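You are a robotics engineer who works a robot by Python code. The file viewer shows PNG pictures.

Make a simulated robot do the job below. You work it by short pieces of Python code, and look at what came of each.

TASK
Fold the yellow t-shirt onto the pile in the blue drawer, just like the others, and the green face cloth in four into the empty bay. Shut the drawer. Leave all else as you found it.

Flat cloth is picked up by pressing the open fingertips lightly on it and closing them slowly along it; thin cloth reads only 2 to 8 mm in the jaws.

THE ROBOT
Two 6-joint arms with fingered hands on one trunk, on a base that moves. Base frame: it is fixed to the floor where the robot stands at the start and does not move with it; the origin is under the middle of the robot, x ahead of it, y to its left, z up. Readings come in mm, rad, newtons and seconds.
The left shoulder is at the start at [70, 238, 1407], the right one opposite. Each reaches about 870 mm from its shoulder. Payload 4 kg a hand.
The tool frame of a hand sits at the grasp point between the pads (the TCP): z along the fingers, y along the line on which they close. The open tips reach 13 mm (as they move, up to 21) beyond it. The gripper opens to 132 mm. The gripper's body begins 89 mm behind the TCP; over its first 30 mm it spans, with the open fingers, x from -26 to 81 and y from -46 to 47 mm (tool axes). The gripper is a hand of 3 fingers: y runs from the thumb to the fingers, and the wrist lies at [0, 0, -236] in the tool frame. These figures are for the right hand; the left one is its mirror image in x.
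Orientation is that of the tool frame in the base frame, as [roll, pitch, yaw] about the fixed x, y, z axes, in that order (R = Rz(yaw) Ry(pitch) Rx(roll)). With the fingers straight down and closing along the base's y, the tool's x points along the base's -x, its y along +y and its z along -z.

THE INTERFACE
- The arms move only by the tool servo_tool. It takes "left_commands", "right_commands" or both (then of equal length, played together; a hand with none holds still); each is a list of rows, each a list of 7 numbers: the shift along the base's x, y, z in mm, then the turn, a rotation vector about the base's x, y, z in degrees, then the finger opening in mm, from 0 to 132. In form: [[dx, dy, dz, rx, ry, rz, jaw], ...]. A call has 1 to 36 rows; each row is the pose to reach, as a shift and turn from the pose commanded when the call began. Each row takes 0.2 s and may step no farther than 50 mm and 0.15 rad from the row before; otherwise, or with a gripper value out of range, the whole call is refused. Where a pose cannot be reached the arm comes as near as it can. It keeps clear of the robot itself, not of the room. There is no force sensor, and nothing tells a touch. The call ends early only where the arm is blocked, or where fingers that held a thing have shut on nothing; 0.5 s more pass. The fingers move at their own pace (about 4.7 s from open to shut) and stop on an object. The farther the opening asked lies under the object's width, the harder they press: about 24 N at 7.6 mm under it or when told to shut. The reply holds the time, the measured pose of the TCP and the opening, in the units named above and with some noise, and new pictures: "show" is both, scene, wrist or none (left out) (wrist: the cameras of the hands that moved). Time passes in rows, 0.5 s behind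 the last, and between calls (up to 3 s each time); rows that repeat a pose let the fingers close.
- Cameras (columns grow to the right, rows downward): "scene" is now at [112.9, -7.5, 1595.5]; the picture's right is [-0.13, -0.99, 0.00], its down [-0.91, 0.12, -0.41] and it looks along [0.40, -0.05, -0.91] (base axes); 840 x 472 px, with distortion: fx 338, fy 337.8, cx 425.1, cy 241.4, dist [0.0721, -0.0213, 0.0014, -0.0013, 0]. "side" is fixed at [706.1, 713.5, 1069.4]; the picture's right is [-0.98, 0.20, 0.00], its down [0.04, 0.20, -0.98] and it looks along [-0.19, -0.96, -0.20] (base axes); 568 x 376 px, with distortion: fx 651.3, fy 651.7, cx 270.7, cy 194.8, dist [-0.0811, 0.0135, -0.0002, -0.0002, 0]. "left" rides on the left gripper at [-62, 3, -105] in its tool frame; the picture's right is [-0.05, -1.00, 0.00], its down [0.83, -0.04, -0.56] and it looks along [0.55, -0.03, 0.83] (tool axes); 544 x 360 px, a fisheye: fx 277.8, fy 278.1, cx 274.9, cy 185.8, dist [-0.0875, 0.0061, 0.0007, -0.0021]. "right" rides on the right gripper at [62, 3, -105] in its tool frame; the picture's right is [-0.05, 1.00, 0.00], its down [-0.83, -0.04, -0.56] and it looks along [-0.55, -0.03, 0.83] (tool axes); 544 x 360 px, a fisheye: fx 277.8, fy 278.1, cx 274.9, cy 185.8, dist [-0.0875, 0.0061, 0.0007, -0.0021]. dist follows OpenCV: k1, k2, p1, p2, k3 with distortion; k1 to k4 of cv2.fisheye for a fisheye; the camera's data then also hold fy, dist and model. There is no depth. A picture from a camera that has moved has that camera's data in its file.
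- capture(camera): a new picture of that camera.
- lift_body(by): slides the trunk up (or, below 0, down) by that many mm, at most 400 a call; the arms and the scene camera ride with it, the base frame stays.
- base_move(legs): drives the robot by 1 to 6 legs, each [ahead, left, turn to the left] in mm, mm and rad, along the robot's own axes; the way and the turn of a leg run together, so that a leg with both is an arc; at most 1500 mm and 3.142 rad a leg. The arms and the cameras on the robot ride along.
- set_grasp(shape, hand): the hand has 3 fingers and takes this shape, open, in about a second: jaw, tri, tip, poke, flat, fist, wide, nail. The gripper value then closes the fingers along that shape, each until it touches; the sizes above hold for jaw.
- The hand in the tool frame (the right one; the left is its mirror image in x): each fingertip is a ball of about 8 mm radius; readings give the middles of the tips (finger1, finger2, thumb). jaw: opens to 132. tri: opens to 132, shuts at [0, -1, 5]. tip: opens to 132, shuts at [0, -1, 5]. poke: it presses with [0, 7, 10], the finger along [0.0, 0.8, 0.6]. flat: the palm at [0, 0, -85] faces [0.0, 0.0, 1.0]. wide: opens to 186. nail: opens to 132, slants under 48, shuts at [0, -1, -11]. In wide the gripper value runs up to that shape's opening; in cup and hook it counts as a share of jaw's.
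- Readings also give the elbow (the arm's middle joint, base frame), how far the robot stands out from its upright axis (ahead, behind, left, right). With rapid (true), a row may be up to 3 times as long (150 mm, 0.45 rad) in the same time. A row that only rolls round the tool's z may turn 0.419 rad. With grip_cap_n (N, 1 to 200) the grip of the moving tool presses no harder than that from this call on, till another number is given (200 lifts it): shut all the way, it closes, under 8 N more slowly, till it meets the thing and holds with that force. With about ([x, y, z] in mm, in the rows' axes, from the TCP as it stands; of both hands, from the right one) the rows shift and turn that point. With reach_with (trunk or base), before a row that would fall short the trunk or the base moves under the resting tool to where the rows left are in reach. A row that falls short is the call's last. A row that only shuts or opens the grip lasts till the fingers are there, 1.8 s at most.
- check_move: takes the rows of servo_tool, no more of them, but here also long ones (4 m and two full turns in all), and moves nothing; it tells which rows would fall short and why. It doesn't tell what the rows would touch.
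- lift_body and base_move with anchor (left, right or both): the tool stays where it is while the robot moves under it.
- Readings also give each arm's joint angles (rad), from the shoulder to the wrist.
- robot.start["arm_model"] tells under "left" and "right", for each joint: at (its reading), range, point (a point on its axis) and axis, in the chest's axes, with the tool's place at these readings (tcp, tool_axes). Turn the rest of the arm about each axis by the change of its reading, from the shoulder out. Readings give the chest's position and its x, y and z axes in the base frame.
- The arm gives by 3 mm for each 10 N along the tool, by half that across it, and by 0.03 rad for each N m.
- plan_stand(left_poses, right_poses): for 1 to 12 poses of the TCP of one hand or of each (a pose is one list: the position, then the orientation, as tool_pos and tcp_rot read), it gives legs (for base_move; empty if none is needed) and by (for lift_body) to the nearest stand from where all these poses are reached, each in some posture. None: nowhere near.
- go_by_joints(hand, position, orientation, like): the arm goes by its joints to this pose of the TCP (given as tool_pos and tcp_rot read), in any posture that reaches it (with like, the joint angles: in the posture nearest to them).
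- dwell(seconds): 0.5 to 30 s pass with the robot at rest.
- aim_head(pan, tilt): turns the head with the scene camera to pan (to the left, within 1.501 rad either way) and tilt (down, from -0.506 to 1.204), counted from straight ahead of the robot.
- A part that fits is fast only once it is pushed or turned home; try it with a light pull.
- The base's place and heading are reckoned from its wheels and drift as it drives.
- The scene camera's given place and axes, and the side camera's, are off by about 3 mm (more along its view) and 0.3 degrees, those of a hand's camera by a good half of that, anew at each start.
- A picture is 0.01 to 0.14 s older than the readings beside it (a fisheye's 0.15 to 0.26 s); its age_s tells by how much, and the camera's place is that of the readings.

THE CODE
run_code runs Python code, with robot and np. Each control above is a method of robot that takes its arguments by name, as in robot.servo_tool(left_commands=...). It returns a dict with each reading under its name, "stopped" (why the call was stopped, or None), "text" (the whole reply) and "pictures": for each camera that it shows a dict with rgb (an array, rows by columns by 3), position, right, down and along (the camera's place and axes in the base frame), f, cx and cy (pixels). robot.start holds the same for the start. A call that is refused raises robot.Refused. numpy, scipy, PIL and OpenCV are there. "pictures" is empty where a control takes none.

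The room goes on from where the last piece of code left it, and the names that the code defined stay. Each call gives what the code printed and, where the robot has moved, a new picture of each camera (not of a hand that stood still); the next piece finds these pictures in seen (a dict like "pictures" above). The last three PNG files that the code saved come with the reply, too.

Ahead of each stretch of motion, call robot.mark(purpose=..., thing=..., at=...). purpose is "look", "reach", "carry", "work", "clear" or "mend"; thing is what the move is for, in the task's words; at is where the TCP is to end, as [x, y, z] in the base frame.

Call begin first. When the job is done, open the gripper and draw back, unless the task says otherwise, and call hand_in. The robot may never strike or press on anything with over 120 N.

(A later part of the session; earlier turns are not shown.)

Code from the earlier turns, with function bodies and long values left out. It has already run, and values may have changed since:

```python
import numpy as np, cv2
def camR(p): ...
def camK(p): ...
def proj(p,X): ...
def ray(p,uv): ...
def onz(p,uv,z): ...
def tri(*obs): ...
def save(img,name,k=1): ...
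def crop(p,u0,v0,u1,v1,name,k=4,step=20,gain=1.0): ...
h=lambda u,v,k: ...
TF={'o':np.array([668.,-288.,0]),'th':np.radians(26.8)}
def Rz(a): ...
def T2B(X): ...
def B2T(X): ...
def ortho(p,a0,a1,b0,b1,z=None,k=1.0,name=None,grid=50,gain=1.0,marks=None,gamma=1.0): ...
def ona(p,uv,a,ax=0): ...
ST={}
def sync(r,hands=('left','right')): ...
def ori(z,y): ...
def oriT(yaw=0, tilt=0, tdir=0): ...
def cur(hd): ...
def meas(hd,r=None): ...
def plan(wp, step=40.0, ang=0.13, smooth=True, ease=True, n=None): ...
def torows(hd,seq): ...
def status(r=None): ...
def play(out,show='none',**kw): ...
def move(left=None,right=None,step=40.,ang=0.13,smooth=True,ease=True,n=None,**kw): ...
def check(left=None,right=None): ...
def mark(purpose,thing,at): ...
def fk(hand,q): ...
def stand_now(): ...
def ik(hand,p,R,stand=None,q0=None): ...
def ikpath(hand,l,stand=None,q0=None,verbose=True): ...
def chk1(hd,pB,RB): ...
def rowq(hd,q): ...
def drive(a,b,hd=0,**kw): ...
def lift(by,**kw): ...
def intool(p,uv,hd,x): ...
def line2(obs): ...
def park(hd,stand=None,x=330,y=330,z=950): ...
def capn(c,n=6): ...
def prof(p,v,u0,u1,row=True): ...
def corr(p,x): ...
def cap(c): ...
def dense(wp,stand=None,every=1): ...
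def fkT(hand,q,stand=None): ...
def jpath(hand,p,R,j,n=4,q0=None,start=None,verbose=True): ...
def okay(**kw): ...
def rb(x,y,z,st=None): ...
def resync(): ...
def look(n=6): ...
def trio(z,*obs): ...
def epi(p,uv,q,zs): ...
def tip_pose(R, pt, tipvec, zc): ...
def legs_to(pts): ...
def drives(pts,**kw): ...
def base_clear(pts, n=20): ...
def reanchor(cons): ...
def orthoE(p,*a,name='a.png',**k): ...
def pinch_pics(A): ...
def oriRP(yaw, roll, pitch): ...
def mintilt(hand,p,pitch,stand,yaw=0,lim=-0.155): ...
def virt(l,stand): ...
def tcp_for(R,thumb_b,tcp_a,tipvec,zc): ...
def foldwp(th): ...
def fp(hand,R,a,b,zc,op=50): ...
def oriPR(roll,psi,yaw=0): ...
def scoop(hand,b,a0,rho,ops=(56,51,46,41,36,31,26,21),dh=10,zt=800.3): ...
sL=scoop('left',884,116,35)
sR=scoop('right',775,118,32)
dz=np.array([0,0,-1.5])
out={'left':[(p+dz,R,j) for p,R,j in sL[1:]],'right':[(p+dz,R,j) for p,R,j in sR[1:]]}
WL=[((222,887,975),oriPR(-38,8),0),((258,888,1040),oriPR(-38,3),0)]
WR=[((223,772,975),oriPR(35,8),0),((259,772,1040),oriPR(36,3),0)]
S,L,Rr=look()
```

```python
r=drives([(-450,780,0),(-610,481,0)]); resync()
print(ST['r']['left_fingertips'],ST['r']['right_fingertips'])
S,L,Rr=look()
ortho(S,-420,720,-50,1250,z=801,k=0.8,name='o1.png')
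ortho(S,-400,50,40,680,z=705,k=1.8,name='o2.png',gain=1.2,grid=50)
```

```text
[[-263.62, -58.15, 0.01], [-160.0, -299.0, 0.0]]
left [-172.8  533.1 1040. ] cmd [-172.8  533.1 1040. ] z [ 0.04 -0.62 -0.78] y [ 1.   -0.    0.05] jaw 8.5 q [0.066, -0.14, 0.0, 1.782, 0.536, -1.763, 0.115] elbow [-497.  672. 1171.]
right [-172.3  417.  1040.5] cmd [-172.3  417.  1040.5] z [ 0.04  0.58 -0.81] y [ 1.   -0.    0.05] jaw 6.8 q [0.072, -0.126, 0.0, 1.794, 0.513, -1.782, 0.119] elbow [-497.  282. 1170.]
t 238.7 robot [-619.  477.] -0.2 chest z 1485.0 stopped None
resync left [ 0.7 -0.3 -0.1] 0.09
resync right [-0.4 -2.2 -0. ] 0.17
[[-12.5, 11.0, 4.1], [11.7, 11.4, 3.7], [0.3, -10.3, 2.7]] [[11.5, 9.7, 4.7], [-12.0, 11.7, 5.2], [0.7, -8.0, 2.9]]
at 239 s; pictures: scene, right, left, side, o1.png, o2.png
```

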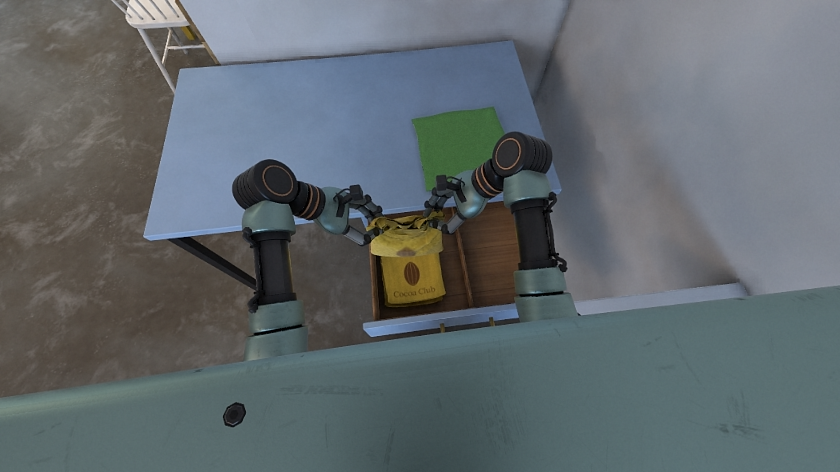

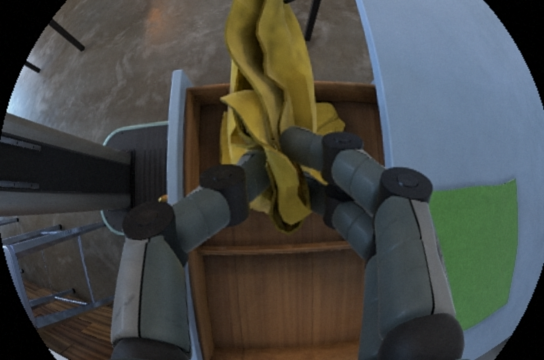

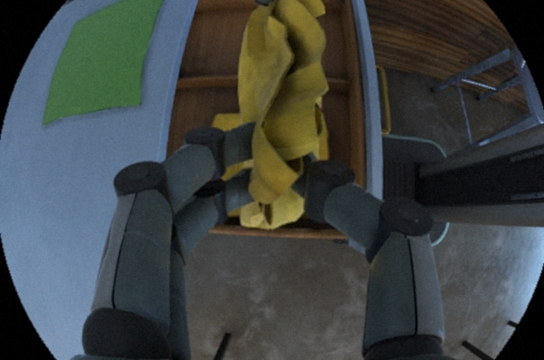

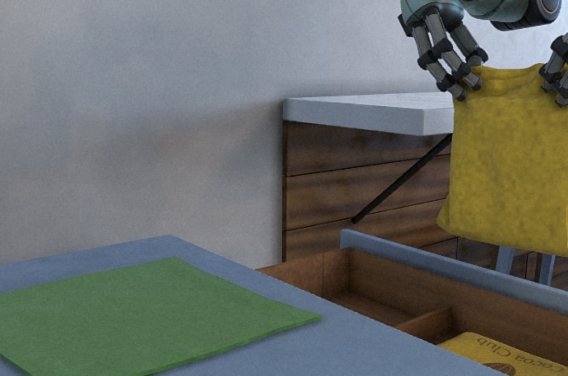

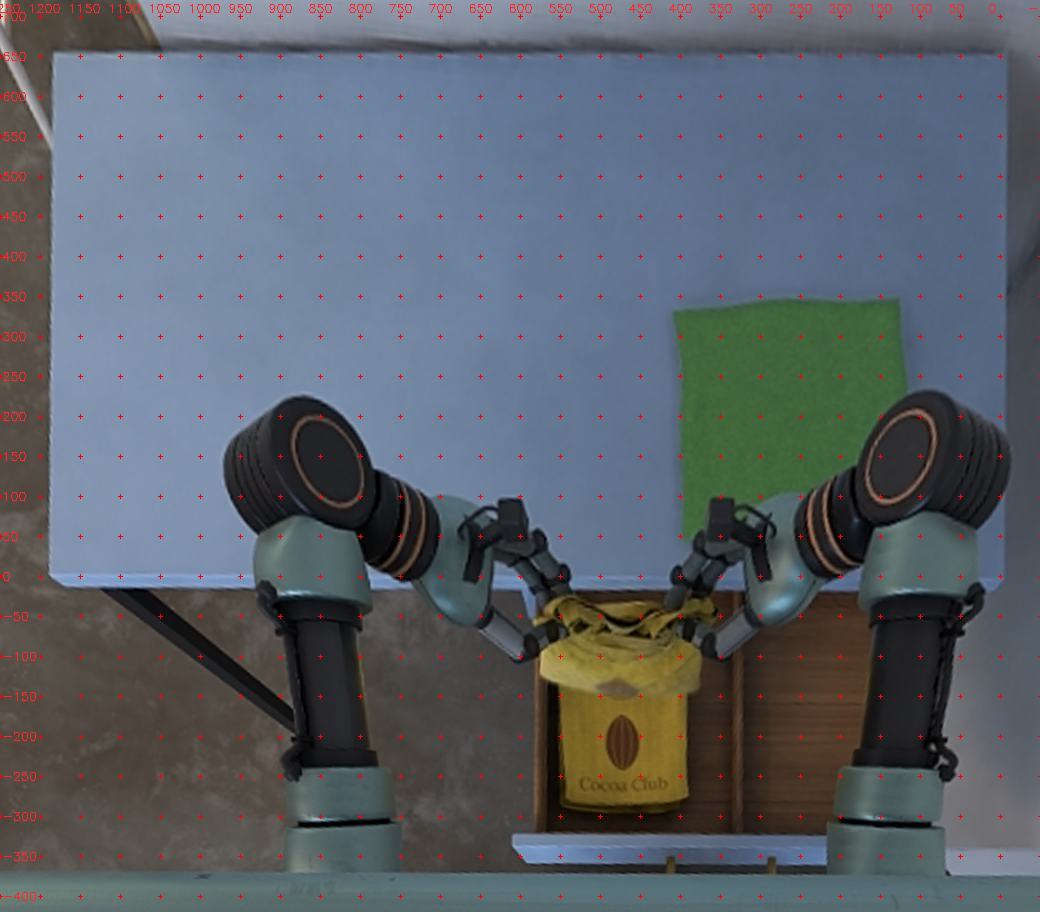

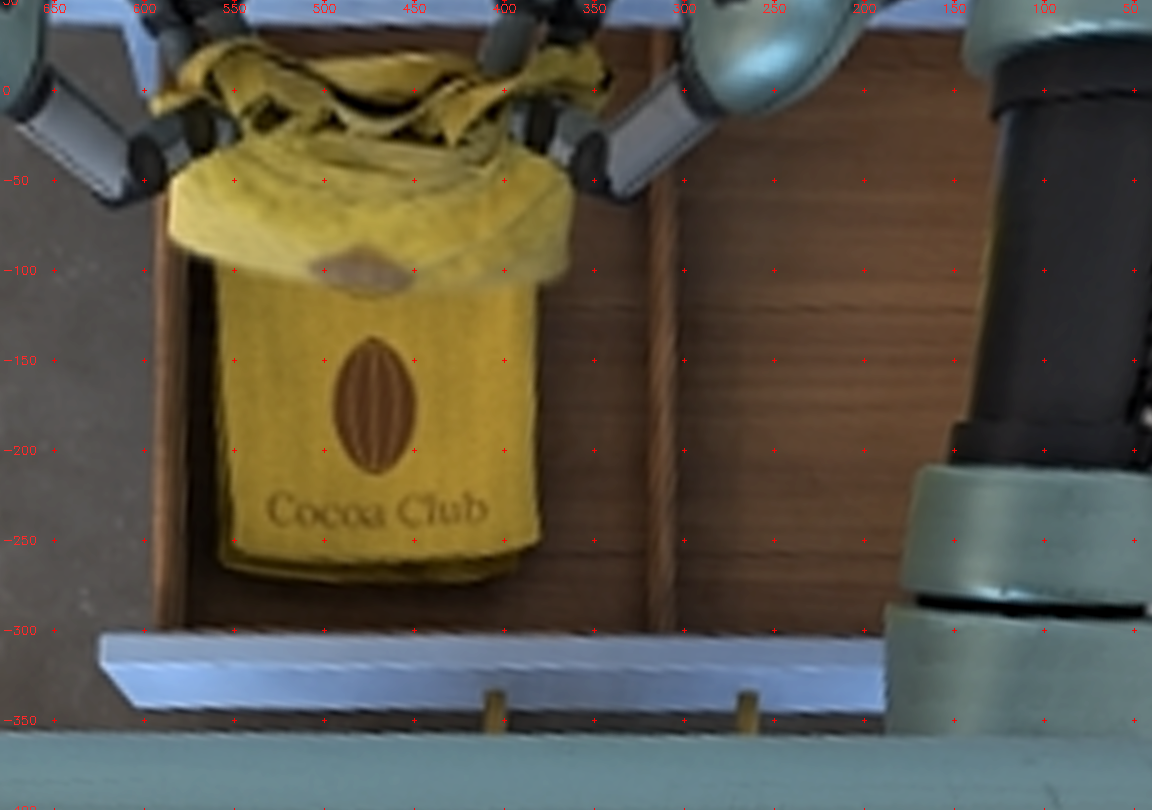

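```python
reanchor([(2,1150,4,None),(1,750,4,None),(0,10,4,None),(655,1180,657,None),(653,0,657,None),(640,1184,None,1204),(50,1188,None,1204),(640,-10,None,4),(300,-8,None,4)])
status()
ortho(S,-400,50,240,680,z=705,k=2,name='o2.png',gain=1.2,grid=25)
a=ortho(L,-350,30,280,660,z=705,k=1.8,gain=1.4,grid=50); b=ortho(Rr,-350,30,280,660,z=705,k=1.8,gain=1.2,grid=50)
save(np.hstack([a,b]),'o1.png')
SD=capn('side',4); crop(SD,380,0,568,376,'sd.png',k=3,step=20,gain=1.3)
```

```text
shift [  2.3 -15.1] deg -0.11 res [-0.1 -0.3  0.2 -0.1  0.2 -4.  -1.2  2.   3.3]
left [-169.6  547.5 1040. ] cmd [-169.1  546.9 1039.9] z [ 0.04 -0.62 -0.78] y [ 1.   -0.    0.05] jaw 8.5 q [0.066, -0.14, 0.0, 1.782, 0.536, -1.763, 0.115] elbow [-494.  686. 1171.]
right [-168.9  431.4 1040.5] cmd [-170.1  429.5 1040.5] z [ 0.04  0.58 -0.81] y [1.   0.   0.05] jaw 6.8 q [0.072, -0.126, 0.0, 1.794, 0.513, -1.782, 0.119] elbow [-493.  296. 1170.]
t 238.7 robot [-616.  491.] -0.1 chest z 1485.0 stopped None
at 241 s; pictures: o2.png, o1.png, sd.png
```

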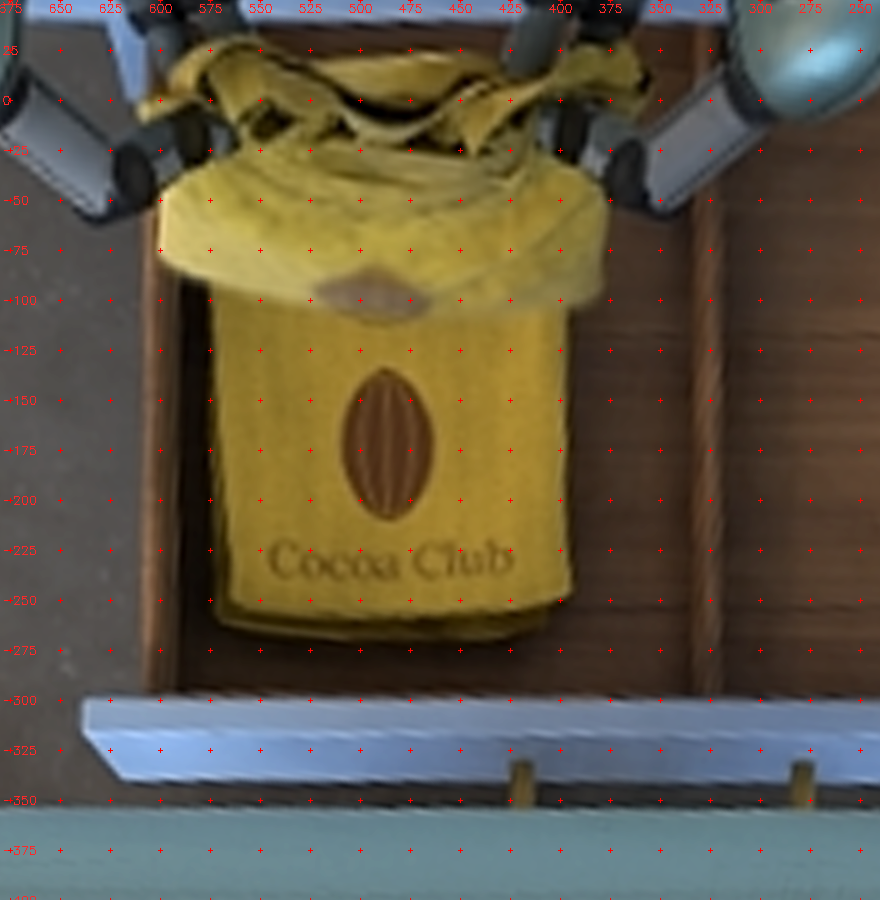

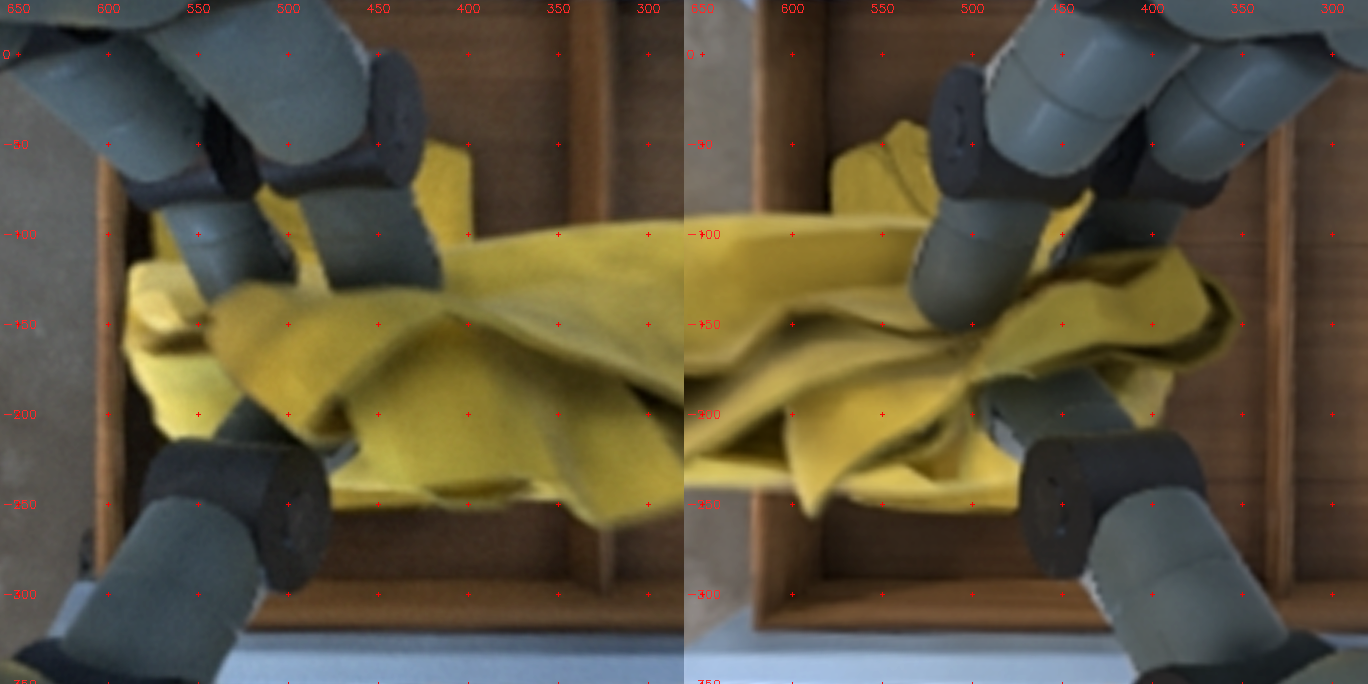

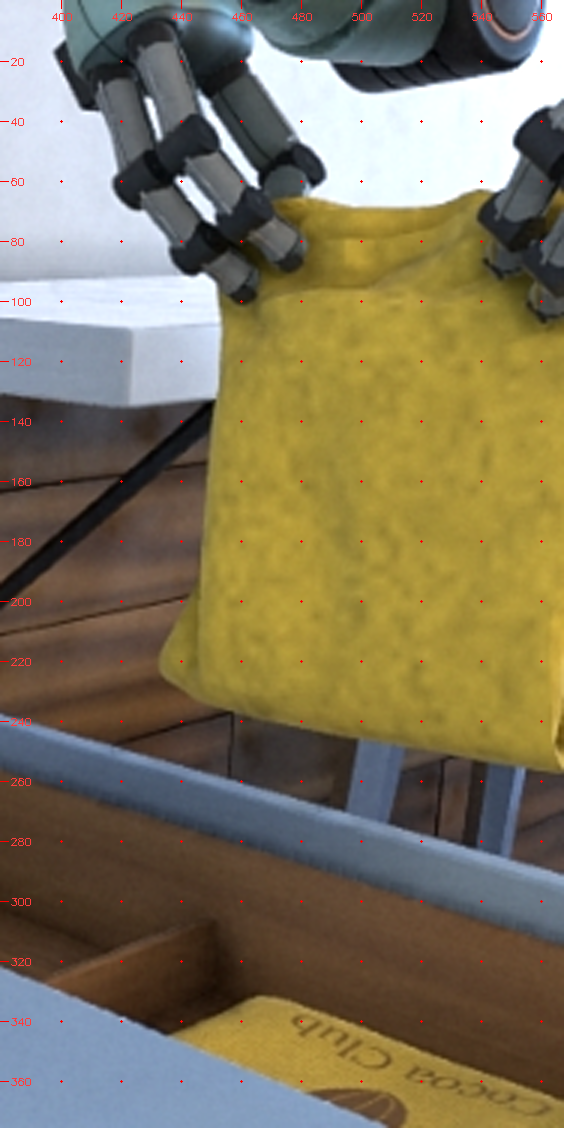

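```python
def onA(p,uv,a):
    o=B2T(p['position']); d=ray(p,uv)@Rz(TF['th']); t=(a-o[0])/d[:,0]; return o+d*t[:,None]
print(B2T(SD['position']))
for a in (-150,-160,-170): print(a,onA(SD,[(461,99),(476,87),(562,104),(546,90),(450,236),(505,246),(565,256)],a).round(0).tolist())
for h in ('left','right'):
    p,R,j=meas(h); print([(p+R@np.array(v)).round().tolist() for v in ST['r'][h+'_fingertips']])
st=(-616,491,-0.1,1310)
for p,pit in (((-238,544,885),3),((-200,544,870),2),((-130,544,810),0),((-82,544,738),0),((-40,538,745),30)):
    print('  ',p,pit,mintilt('left',p,pit,st,lim=-0.145),'|',mintilt('right',(p[0],p[1]-117,p[2]),pit,st,lim=-0.145))
```

```text
[ 504.59023046  891.1655969  1069.4       ]
-150 [[-150.0, 384.0, 1024.0], [-150.0, 405.0, 1039.0], [-150.0, 517.0, 1025.0], [-150.0, 497.0, 1039.0], [-150.0, 379.0, 850.0], [-150.0, 460.0, 855.0], [-150.0, 536.0, 862.0]]
-160 [[-160.0, 376.0, 1023.0], [-160.0, 397.0, 1038.0], [-160.0, 511.0, 1025.0], [-160.0, 491.0, 1039.0], [-160.0, 371.0, 846.0], [-160.0, 453.0, 852.0], [-160.0, 531.0, 858.0]]
-170 [[-170.0, 368.0, 1022.0], [-170.0, 390.0, 1038.0], [-170.0, 506.0, 1024.0], [-170.0, 485.0, 1038.0], [-170.0, 363.0, 843.0], [-170.0, 447.0, 849.0], [-170.0, 526.0, 855.0]]
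[[-159.0, 535.0, 1045.0], [-158.0, 554.0, 1030.0], [-180.0, 546.0, 1037.0]]
[[-159.0, 443.0, 1044.0], [-157.0, 425.0, 1030.0], [-177.0, 434.0, 1038.0]]
   (-238, 544, 885) 3 (42, [-0.13, -0.12, 2.01, 0.63, -1.79, 0.17], [-559.0, 689.0, 991.0]) | (38, [-0.12, -0.14, 2.04, 0.54, -1.83, 0.16], [-557.0, 299.0, 992.0])
   (-200, 544, 870) 2 (40, [-0.0, -0.12, 1.85, 0.59, -1.77, 0.16], [-520.0, 689.0, 992.0]) | (36, [0.0, -0.14, 1.88, 0.5, -1.81, 0.15], [-518.0, 298.0, 993.0])
   (-130, 544, 810) 0 (34, [0.23, -0.13, 1.42, 0.47, -1.63, 0.07], [-447.0, 687.0, 1008.0]) | (32, [0.23, -0.13, 1.44, 0.44, -1.65, 0.07], [-447.0, 293.0, 1008.0])
   (-82, 544, 738) 0 (28, [0.45, -0.14, 0.92, 0.37, -1.36, -0.02], [-384.0, 685.0, 1037.0]) | (26, [0.44, -0.13, 0.94, 0.34, -1.37, -0.01], [-386.0, 296.0, 1037.0])
   (-40, 538, 745) 30 (38, [0.19, -0.13, 1.15, 0.61, -0.84, -0.12], [-459.0, 685.0, 1005.0]) | (32, [0.18, -0.13, 1.21, 0.47, -0.87, -0.07], [-463.0, 295.0, 1003.0])
at 241 s; pictures: none, as the robot has not moved
```

```python
WL=[((-238,544,1068),oriPR(-40,3),0)]; WR=[((-238,427,1068),oriPR(38,3),0)]
ikpath('left',WL); ikpath('right',WR)
mark('carry','yellow t-shirt',(-78,544,740))
if okay(left=WL,right=WR):
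    move(left=WL,right=WR,step=18)
    lift(-172); resync()
S,L,Rr=look()
ortho(S,-400,50,240,680,z=715,k=2,name='o2.png',gain=1.2,grid=25)
SD=cap('side'); crop(SD,380,100,568,376,'sd.png',k=3,step=20,gain=1.3)
```

```text
l [-238  544 1068] q [-0.13 -0.19  2.05  0.53 -1.85  0.13] err 0.0 elbow [-553.  674. 1170.] wrist [-247.  696. 1249.]
r [-238  427 1068] q [-0.12 -0.12  2.07  0.57 -1.86  0.16] err 0.0 elbow [-552.  296. 1166.] wrist [-248.  281. 1254.]
2 rows: left hand would fall short: row 2 (row 2: the arm would meet the robot's body; short by 14.0 mm and 0.0 rad; no clear posture reaches the last pose from here; it does with the base -100.0 mm ahead and 0.0 to the left; it does with the tool turned by [-0.122, -0.209, 0.105] rad about the base axes; with reach_with the robot looks for a place from which the rows are in reach)
at 241 s; pictures: scene, side, o2.png, sd.png
```

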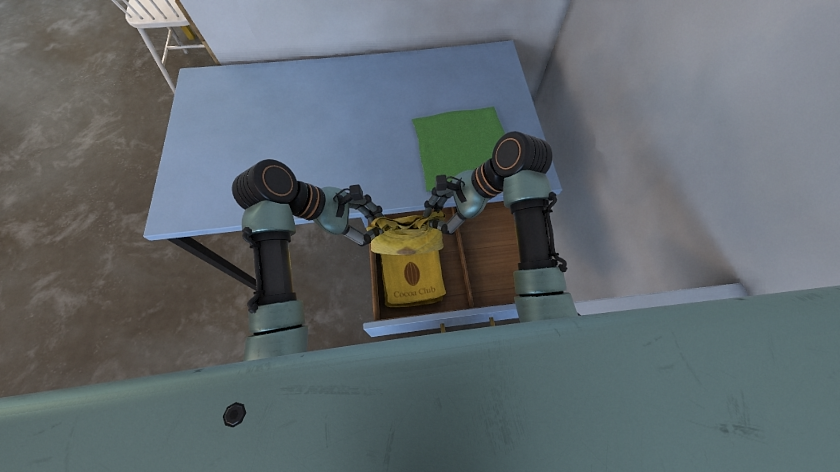

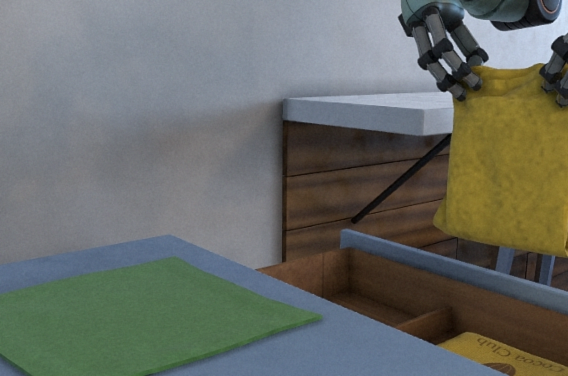

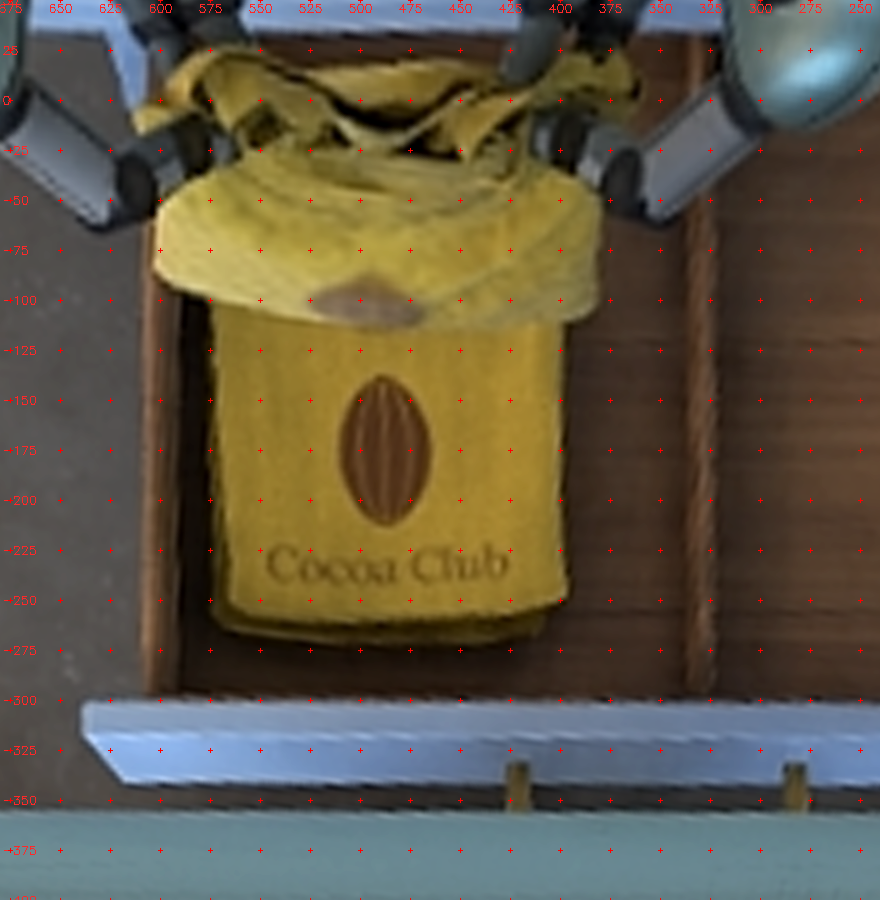

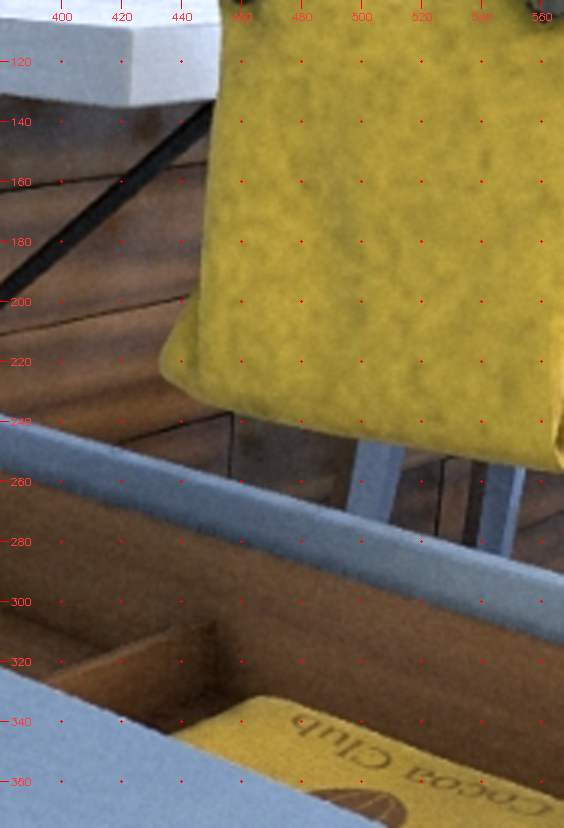

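```python
WL=[((-238,544,1054),oriPR(-41,3),0)]; WR=[((-238,427,1054),oriPR(37,3),0)]
ikpath('left',WL); ikpath('right',WR)
if okay(left=WL,right=WR):
    move(left=WL,right=WR,step=18)
    lift(-160); resync()
S,L,Rr=look()
ortho(S,-400,50,240,680,z=715,k=2,name='o2.png',gain=1.2,grid=25)
SD=cap('side'); crop(SD,380,100,568,376,'sd.png',k=3,step=20,gain=1.3)
```

```text
l [-238  544 1054] q [-0.14 -0.16  2.01  0.57 -1.8   0.11] err 0.0 elbow [-557.  682. 1168.] wrist [-247.  699. 1232.]
r [-238  427 1054] q [-0.13 -0.13  2.04  0.54 -1.83  0.13] err 0.0 elbow [-555.  300. 1167.] wrist [-248.  285. 1243.]
2 rows: every row is in reach
left [-240.6  541.3  895.3] cmd [-240.6  541.3  895.3] z [ 0.04 -0.66 -0.75] y [ 1.   -0.    0.05] jaw 8.5 q [-0.141, -0.159, 0.0, 2.021, 0.576, -1.806, 0.112] elbow [-560.  679. 1008.]
right [-238.8  425.7  895.7] cmd [-238.8  425.7  895.7] z [ 0.04  0.6  -0.8 ] y [ 1.   -0.    0.05] jaw 6.8 q [-0.131, -0.147, 0.0, 2.047, 0.522, -1.84, 0.122] elbow [-558.  301. 1007.]
t 245.3 robot [-616.  490.] -0.1 chest z 1325.3 stopped None
resync left [ 0.6  0.2 -0.5] 0.11
resync right [-0.4 -0.3 -0.4] 0.05
at 245 s; pictures: scene, right, left, side, o2.png, sd.png
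```

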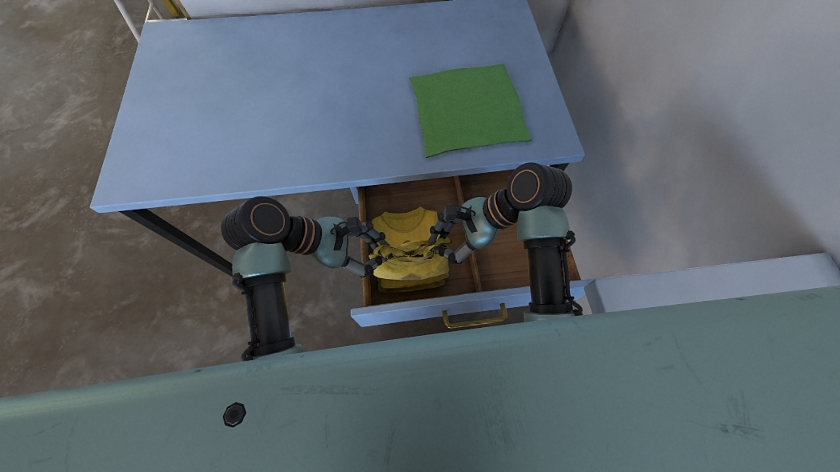

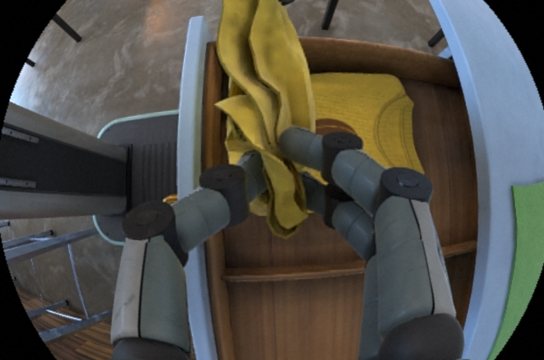

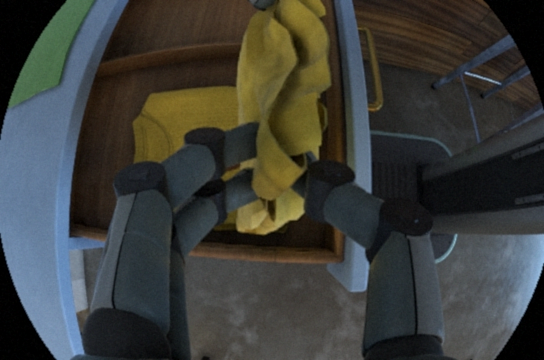

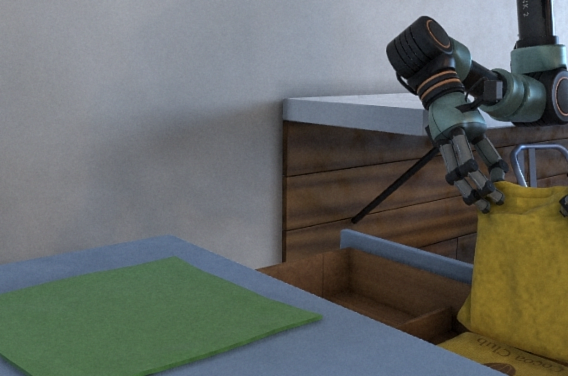

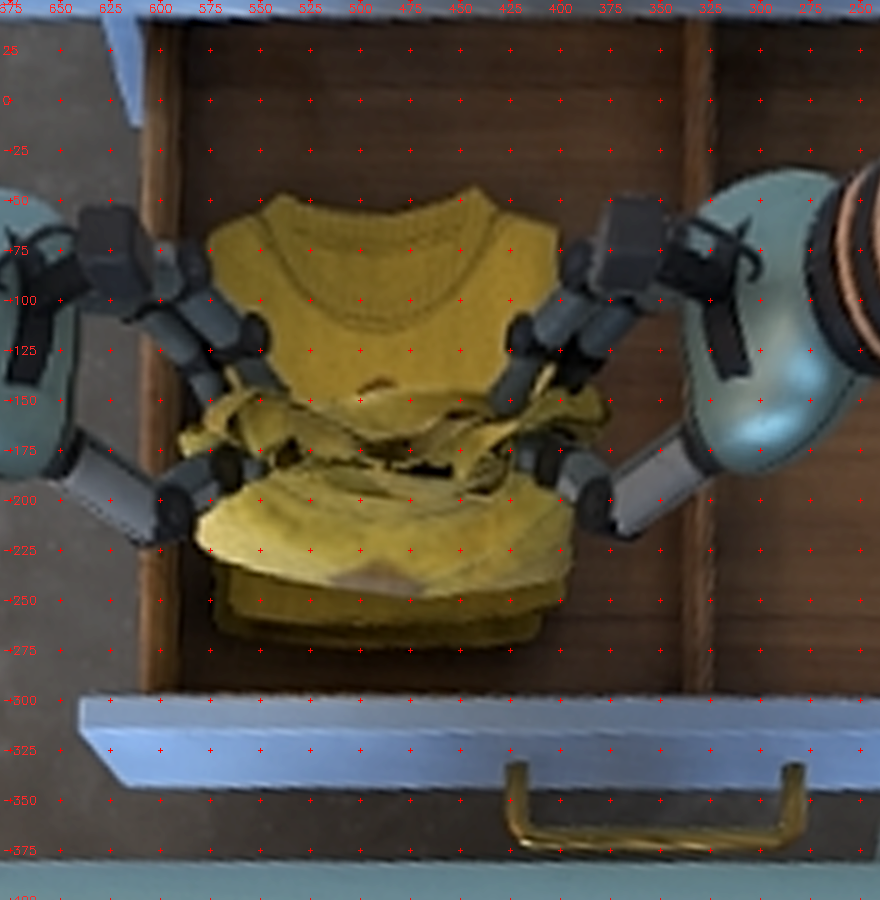

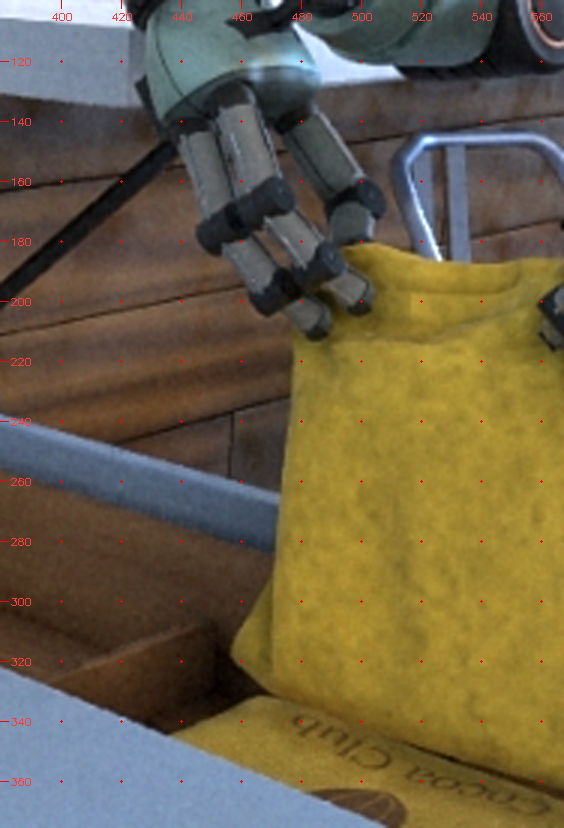

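```python
WL=[((-237,543,883),oriPR(-41,3),0),((-195,544,866),oriPR(-39,2),0),((-140,545,830),oriPR(-36,1),0),((-112,545,795),oriPR(-34,0),0)]
WR=[((-237,427,883),oriPR(37,3),0),((-195,427,866),oriPR(36,2),0),((-140,427,830),oriPR(34,1),0),((-112,427,795),oriPR(33,0),0)]
ikpath('left',WL); ikpath('right',WR)
if okay(left=WL,right=WR):
    move(left=WL,right=WR,step=[12,20,20,18])
    status()
S,L,Rr=look()
ortho(S,-400,50,240,680,z=725,k=2,name='o2.png',gain=1.2,grid=25)
save(np.vstack([L['rgb'],Rr['rgb']]),'lr.png',1.6)
SD=cap('side'); crop(SD,340,140,568,376,'sd.png',k=3,step=20,gain=1.3)
```

```text
l [-237  543  883] q [-0.13 -0.14  1.97  0.59 -1.77  0.1 ] err 0.0 elbow [-558.  685. 1007.] wrist [-246.  698. 1061.]
l [-195  544  866] q [ 0.   -0.13  1.79  0.56 -1.74  0.1 ] err 0.0 elbow [-516.  688. 1008.] wrist [-201.  693. 1050.]
l [-140  545  830] q [ 0.18 -0.12  1.49  0.51 -1.63  0.06] err 0.0 elbow [-460.  691. 1018.] wrist [-143.  684. 1021.]
l [-112  545  795] q [ 0.29 -0.12  1.25  0.48 -1.53  0.02] err 0.0 elbow [-426.  693. 1030.] wrist [-112.  677.  991.]
r [-237  427  883] q [-0.13 -0.14  2.    0.52 -1.8   0.1 ] err 0.0 elbow [-557.  300. 1007.] wrist [-247.  285. 1072.]
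r [-195  427  866] q [ 0.01 -0.12  1.81  0.51 -1.76  0.1 ] err 0.0 elbow [-515.  294. 1008.] wrist [-202.  288. 1057.]
r [-140  427  830] q [ 0.18 -0.11  1.51  0.49 -1.65  0.06] err 0.0 elbow [-460.  290. 1018.] wrist [-143.  295. 1026.]
r [-112  427  795] q [ 0.29 -0.1   1.26  0.48 -1.54  0.01] err 0.0 elbow [-427.  286. 1029.] wrist [-112.  298.  993.]
6 rows: every row is in reach
left [-112.3  545.1  795.2] cmd [-112.  545.  795.] z [ 0.   -0.56 -0.83] y [1. 0. 0.] jaw 8.5 q [0.276, -0.119, 0.0, 1.278, 0.476, -1.534, 0.021] elbow [-430.  691. 1028.]
right [-111.1  427.9  794.2] cmd [-112.  427.  795.] z [-0.01  0.54 -0.84] y [ 1.  0. -0.] jaw 6.8 q [0.284, -0.101, 0.0, 1.271, 0.478, -1.546, 0.014] elbow [-427.  287. 1028.]
t 248.7 robot [-616.  490.] -0.1 chest z 1325.3 stopped None
at 249 s; pictures: scene, right, left, side, o2.png, lr.png, sd.png
```

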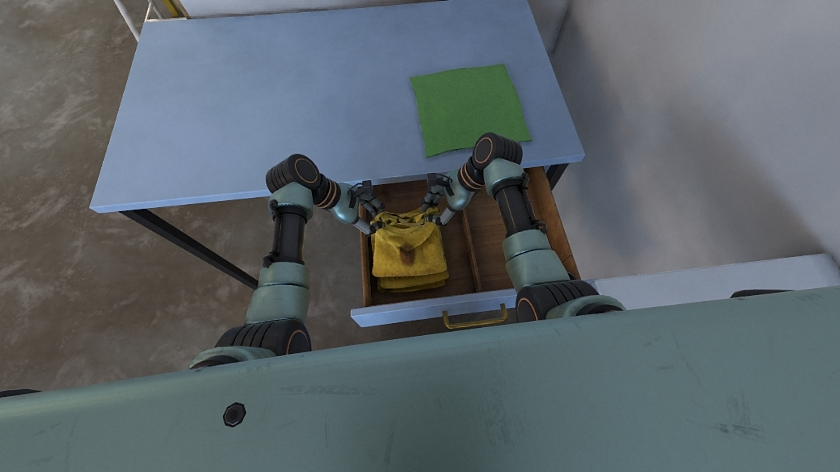

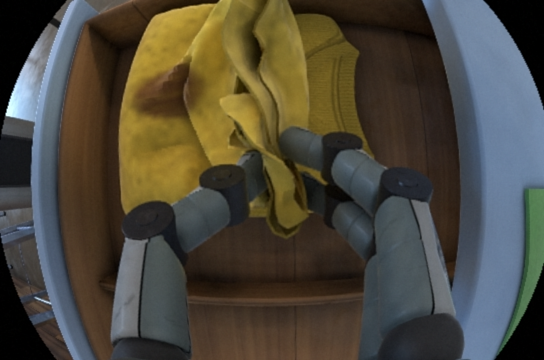

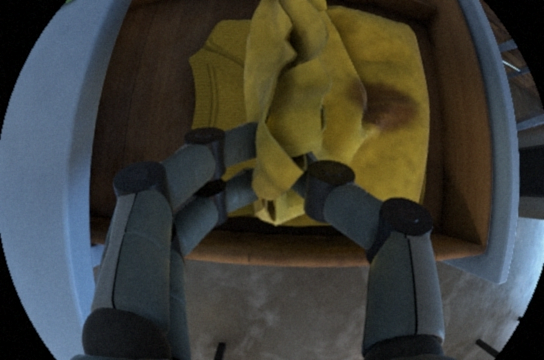

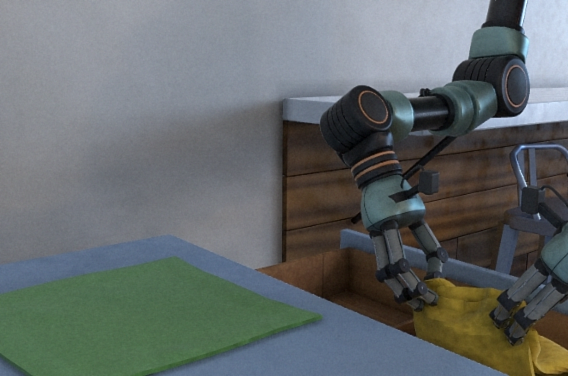

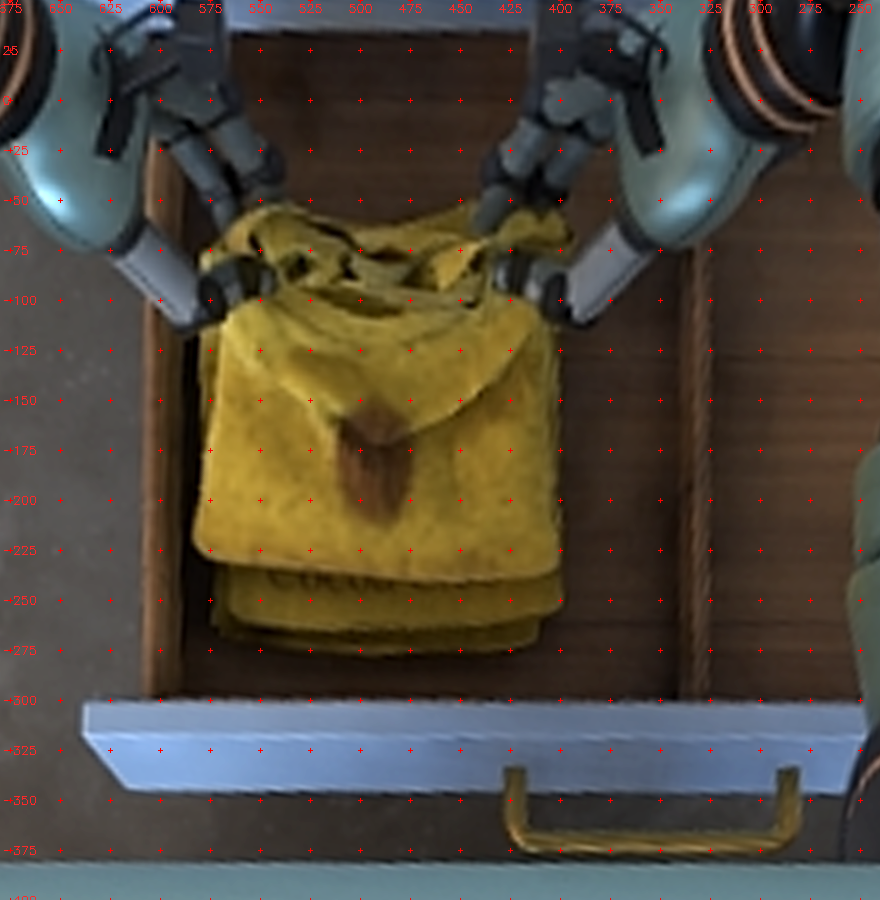

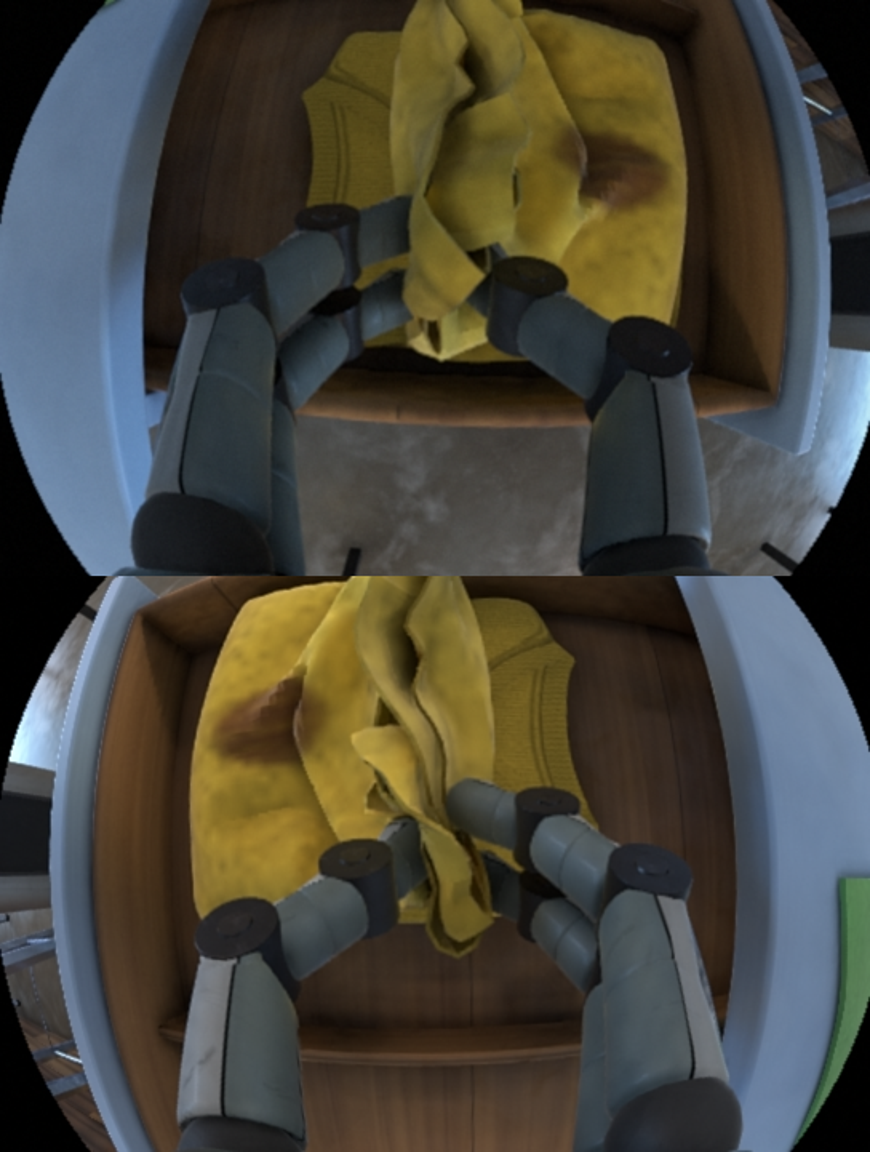

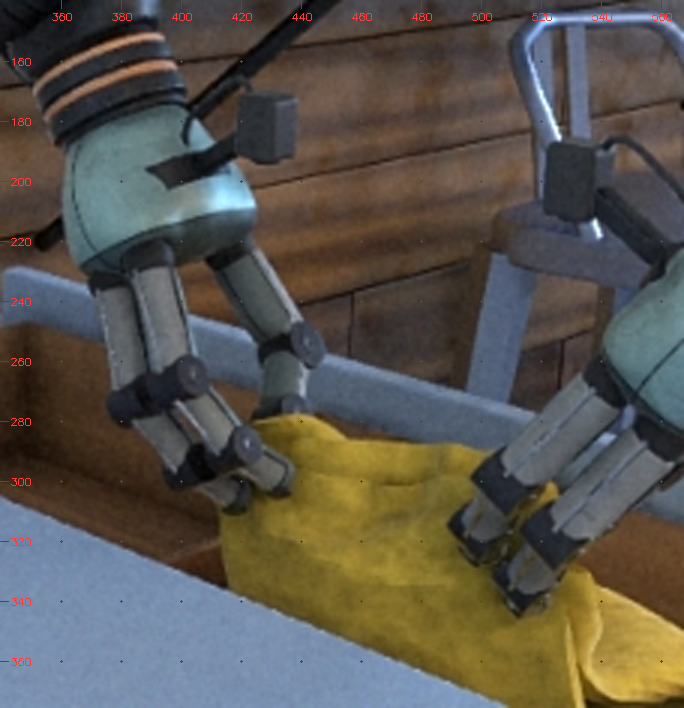

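```python
WL=[((-90,545,768),oriPR(-32,0),0),((-76,544,745),oriPR(-31,0),0)]
WR=[((-90,426,768),oriPR(31,0),0),((-78,426,745),oriPR(30,0),0)]
ikpath('left',WL); ikpath('right',WR)
if okay(left=WL,right=WR):
    move(left=WL,right=WR,step=[14,10])
    status()
S,L,Rr=look()
ortho(S,-400,50,240,680,z=728,k=2,name='o2.png',gain=1.2,grid=25)
save(np.vstack([L['rgb']*1.0,Rr['rgb']]),'lr.png',1.6)
```

```text
l [-90 545 768] q [ 0.38 -0.12  1.04  0.46 -1.42 -0.02] err 0.0 elbow [-397.  692. 1042.] wrist [-90. 670. 968.]
l [-76 544 745] q [ 0.48 -0.11  0.83  0.46 -1.31 -0.07] err 0.0 elbow [-372.  693. 1057.] wrist [-76. 666. 948.]
r [-90 426 768] q [ 0.38 -0.1   1.05  0.45 -1.43 -0.03] err 0.0 elbow [-398.  286. 1041.] wrist [-90. 304. 971.]
r [-78 426 745] q [ 0.46 -0.1   0.86  0.45 -1.33 -0.07] err 0.0 elbow [-376.  286. 1054.] wrist [-78. 308. 950.]
2 rows: every row is in reach
left [-76.5 544.4 745.4] cmd [-76. 544. 745.] z [ 0.   -0.51 -0.86] y [1.   0.01 0.  ] jaw 8.5 q [0.452, -0.117, 0.0, 0.878, 0.449, -1.321, -0.052] elbow [-379.  692. 1052.]
right [-76.9 426.9 744. ] cmd [-78. 426. 745.] z [-0.    0.5  -0.86] y [ 1. -0. -0.] jaw 6.8 q [0.454, -0.099, 0.0, 0.88, 0.45, -1.335, -0.063] elbow [-379.  286. 1052.]
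t 250.7 robot [-616.  490.] -0.1 chest z 1325.3 stopped None
at 251 s; pictures: scene, right, left, side, o2.png, lr.png
```

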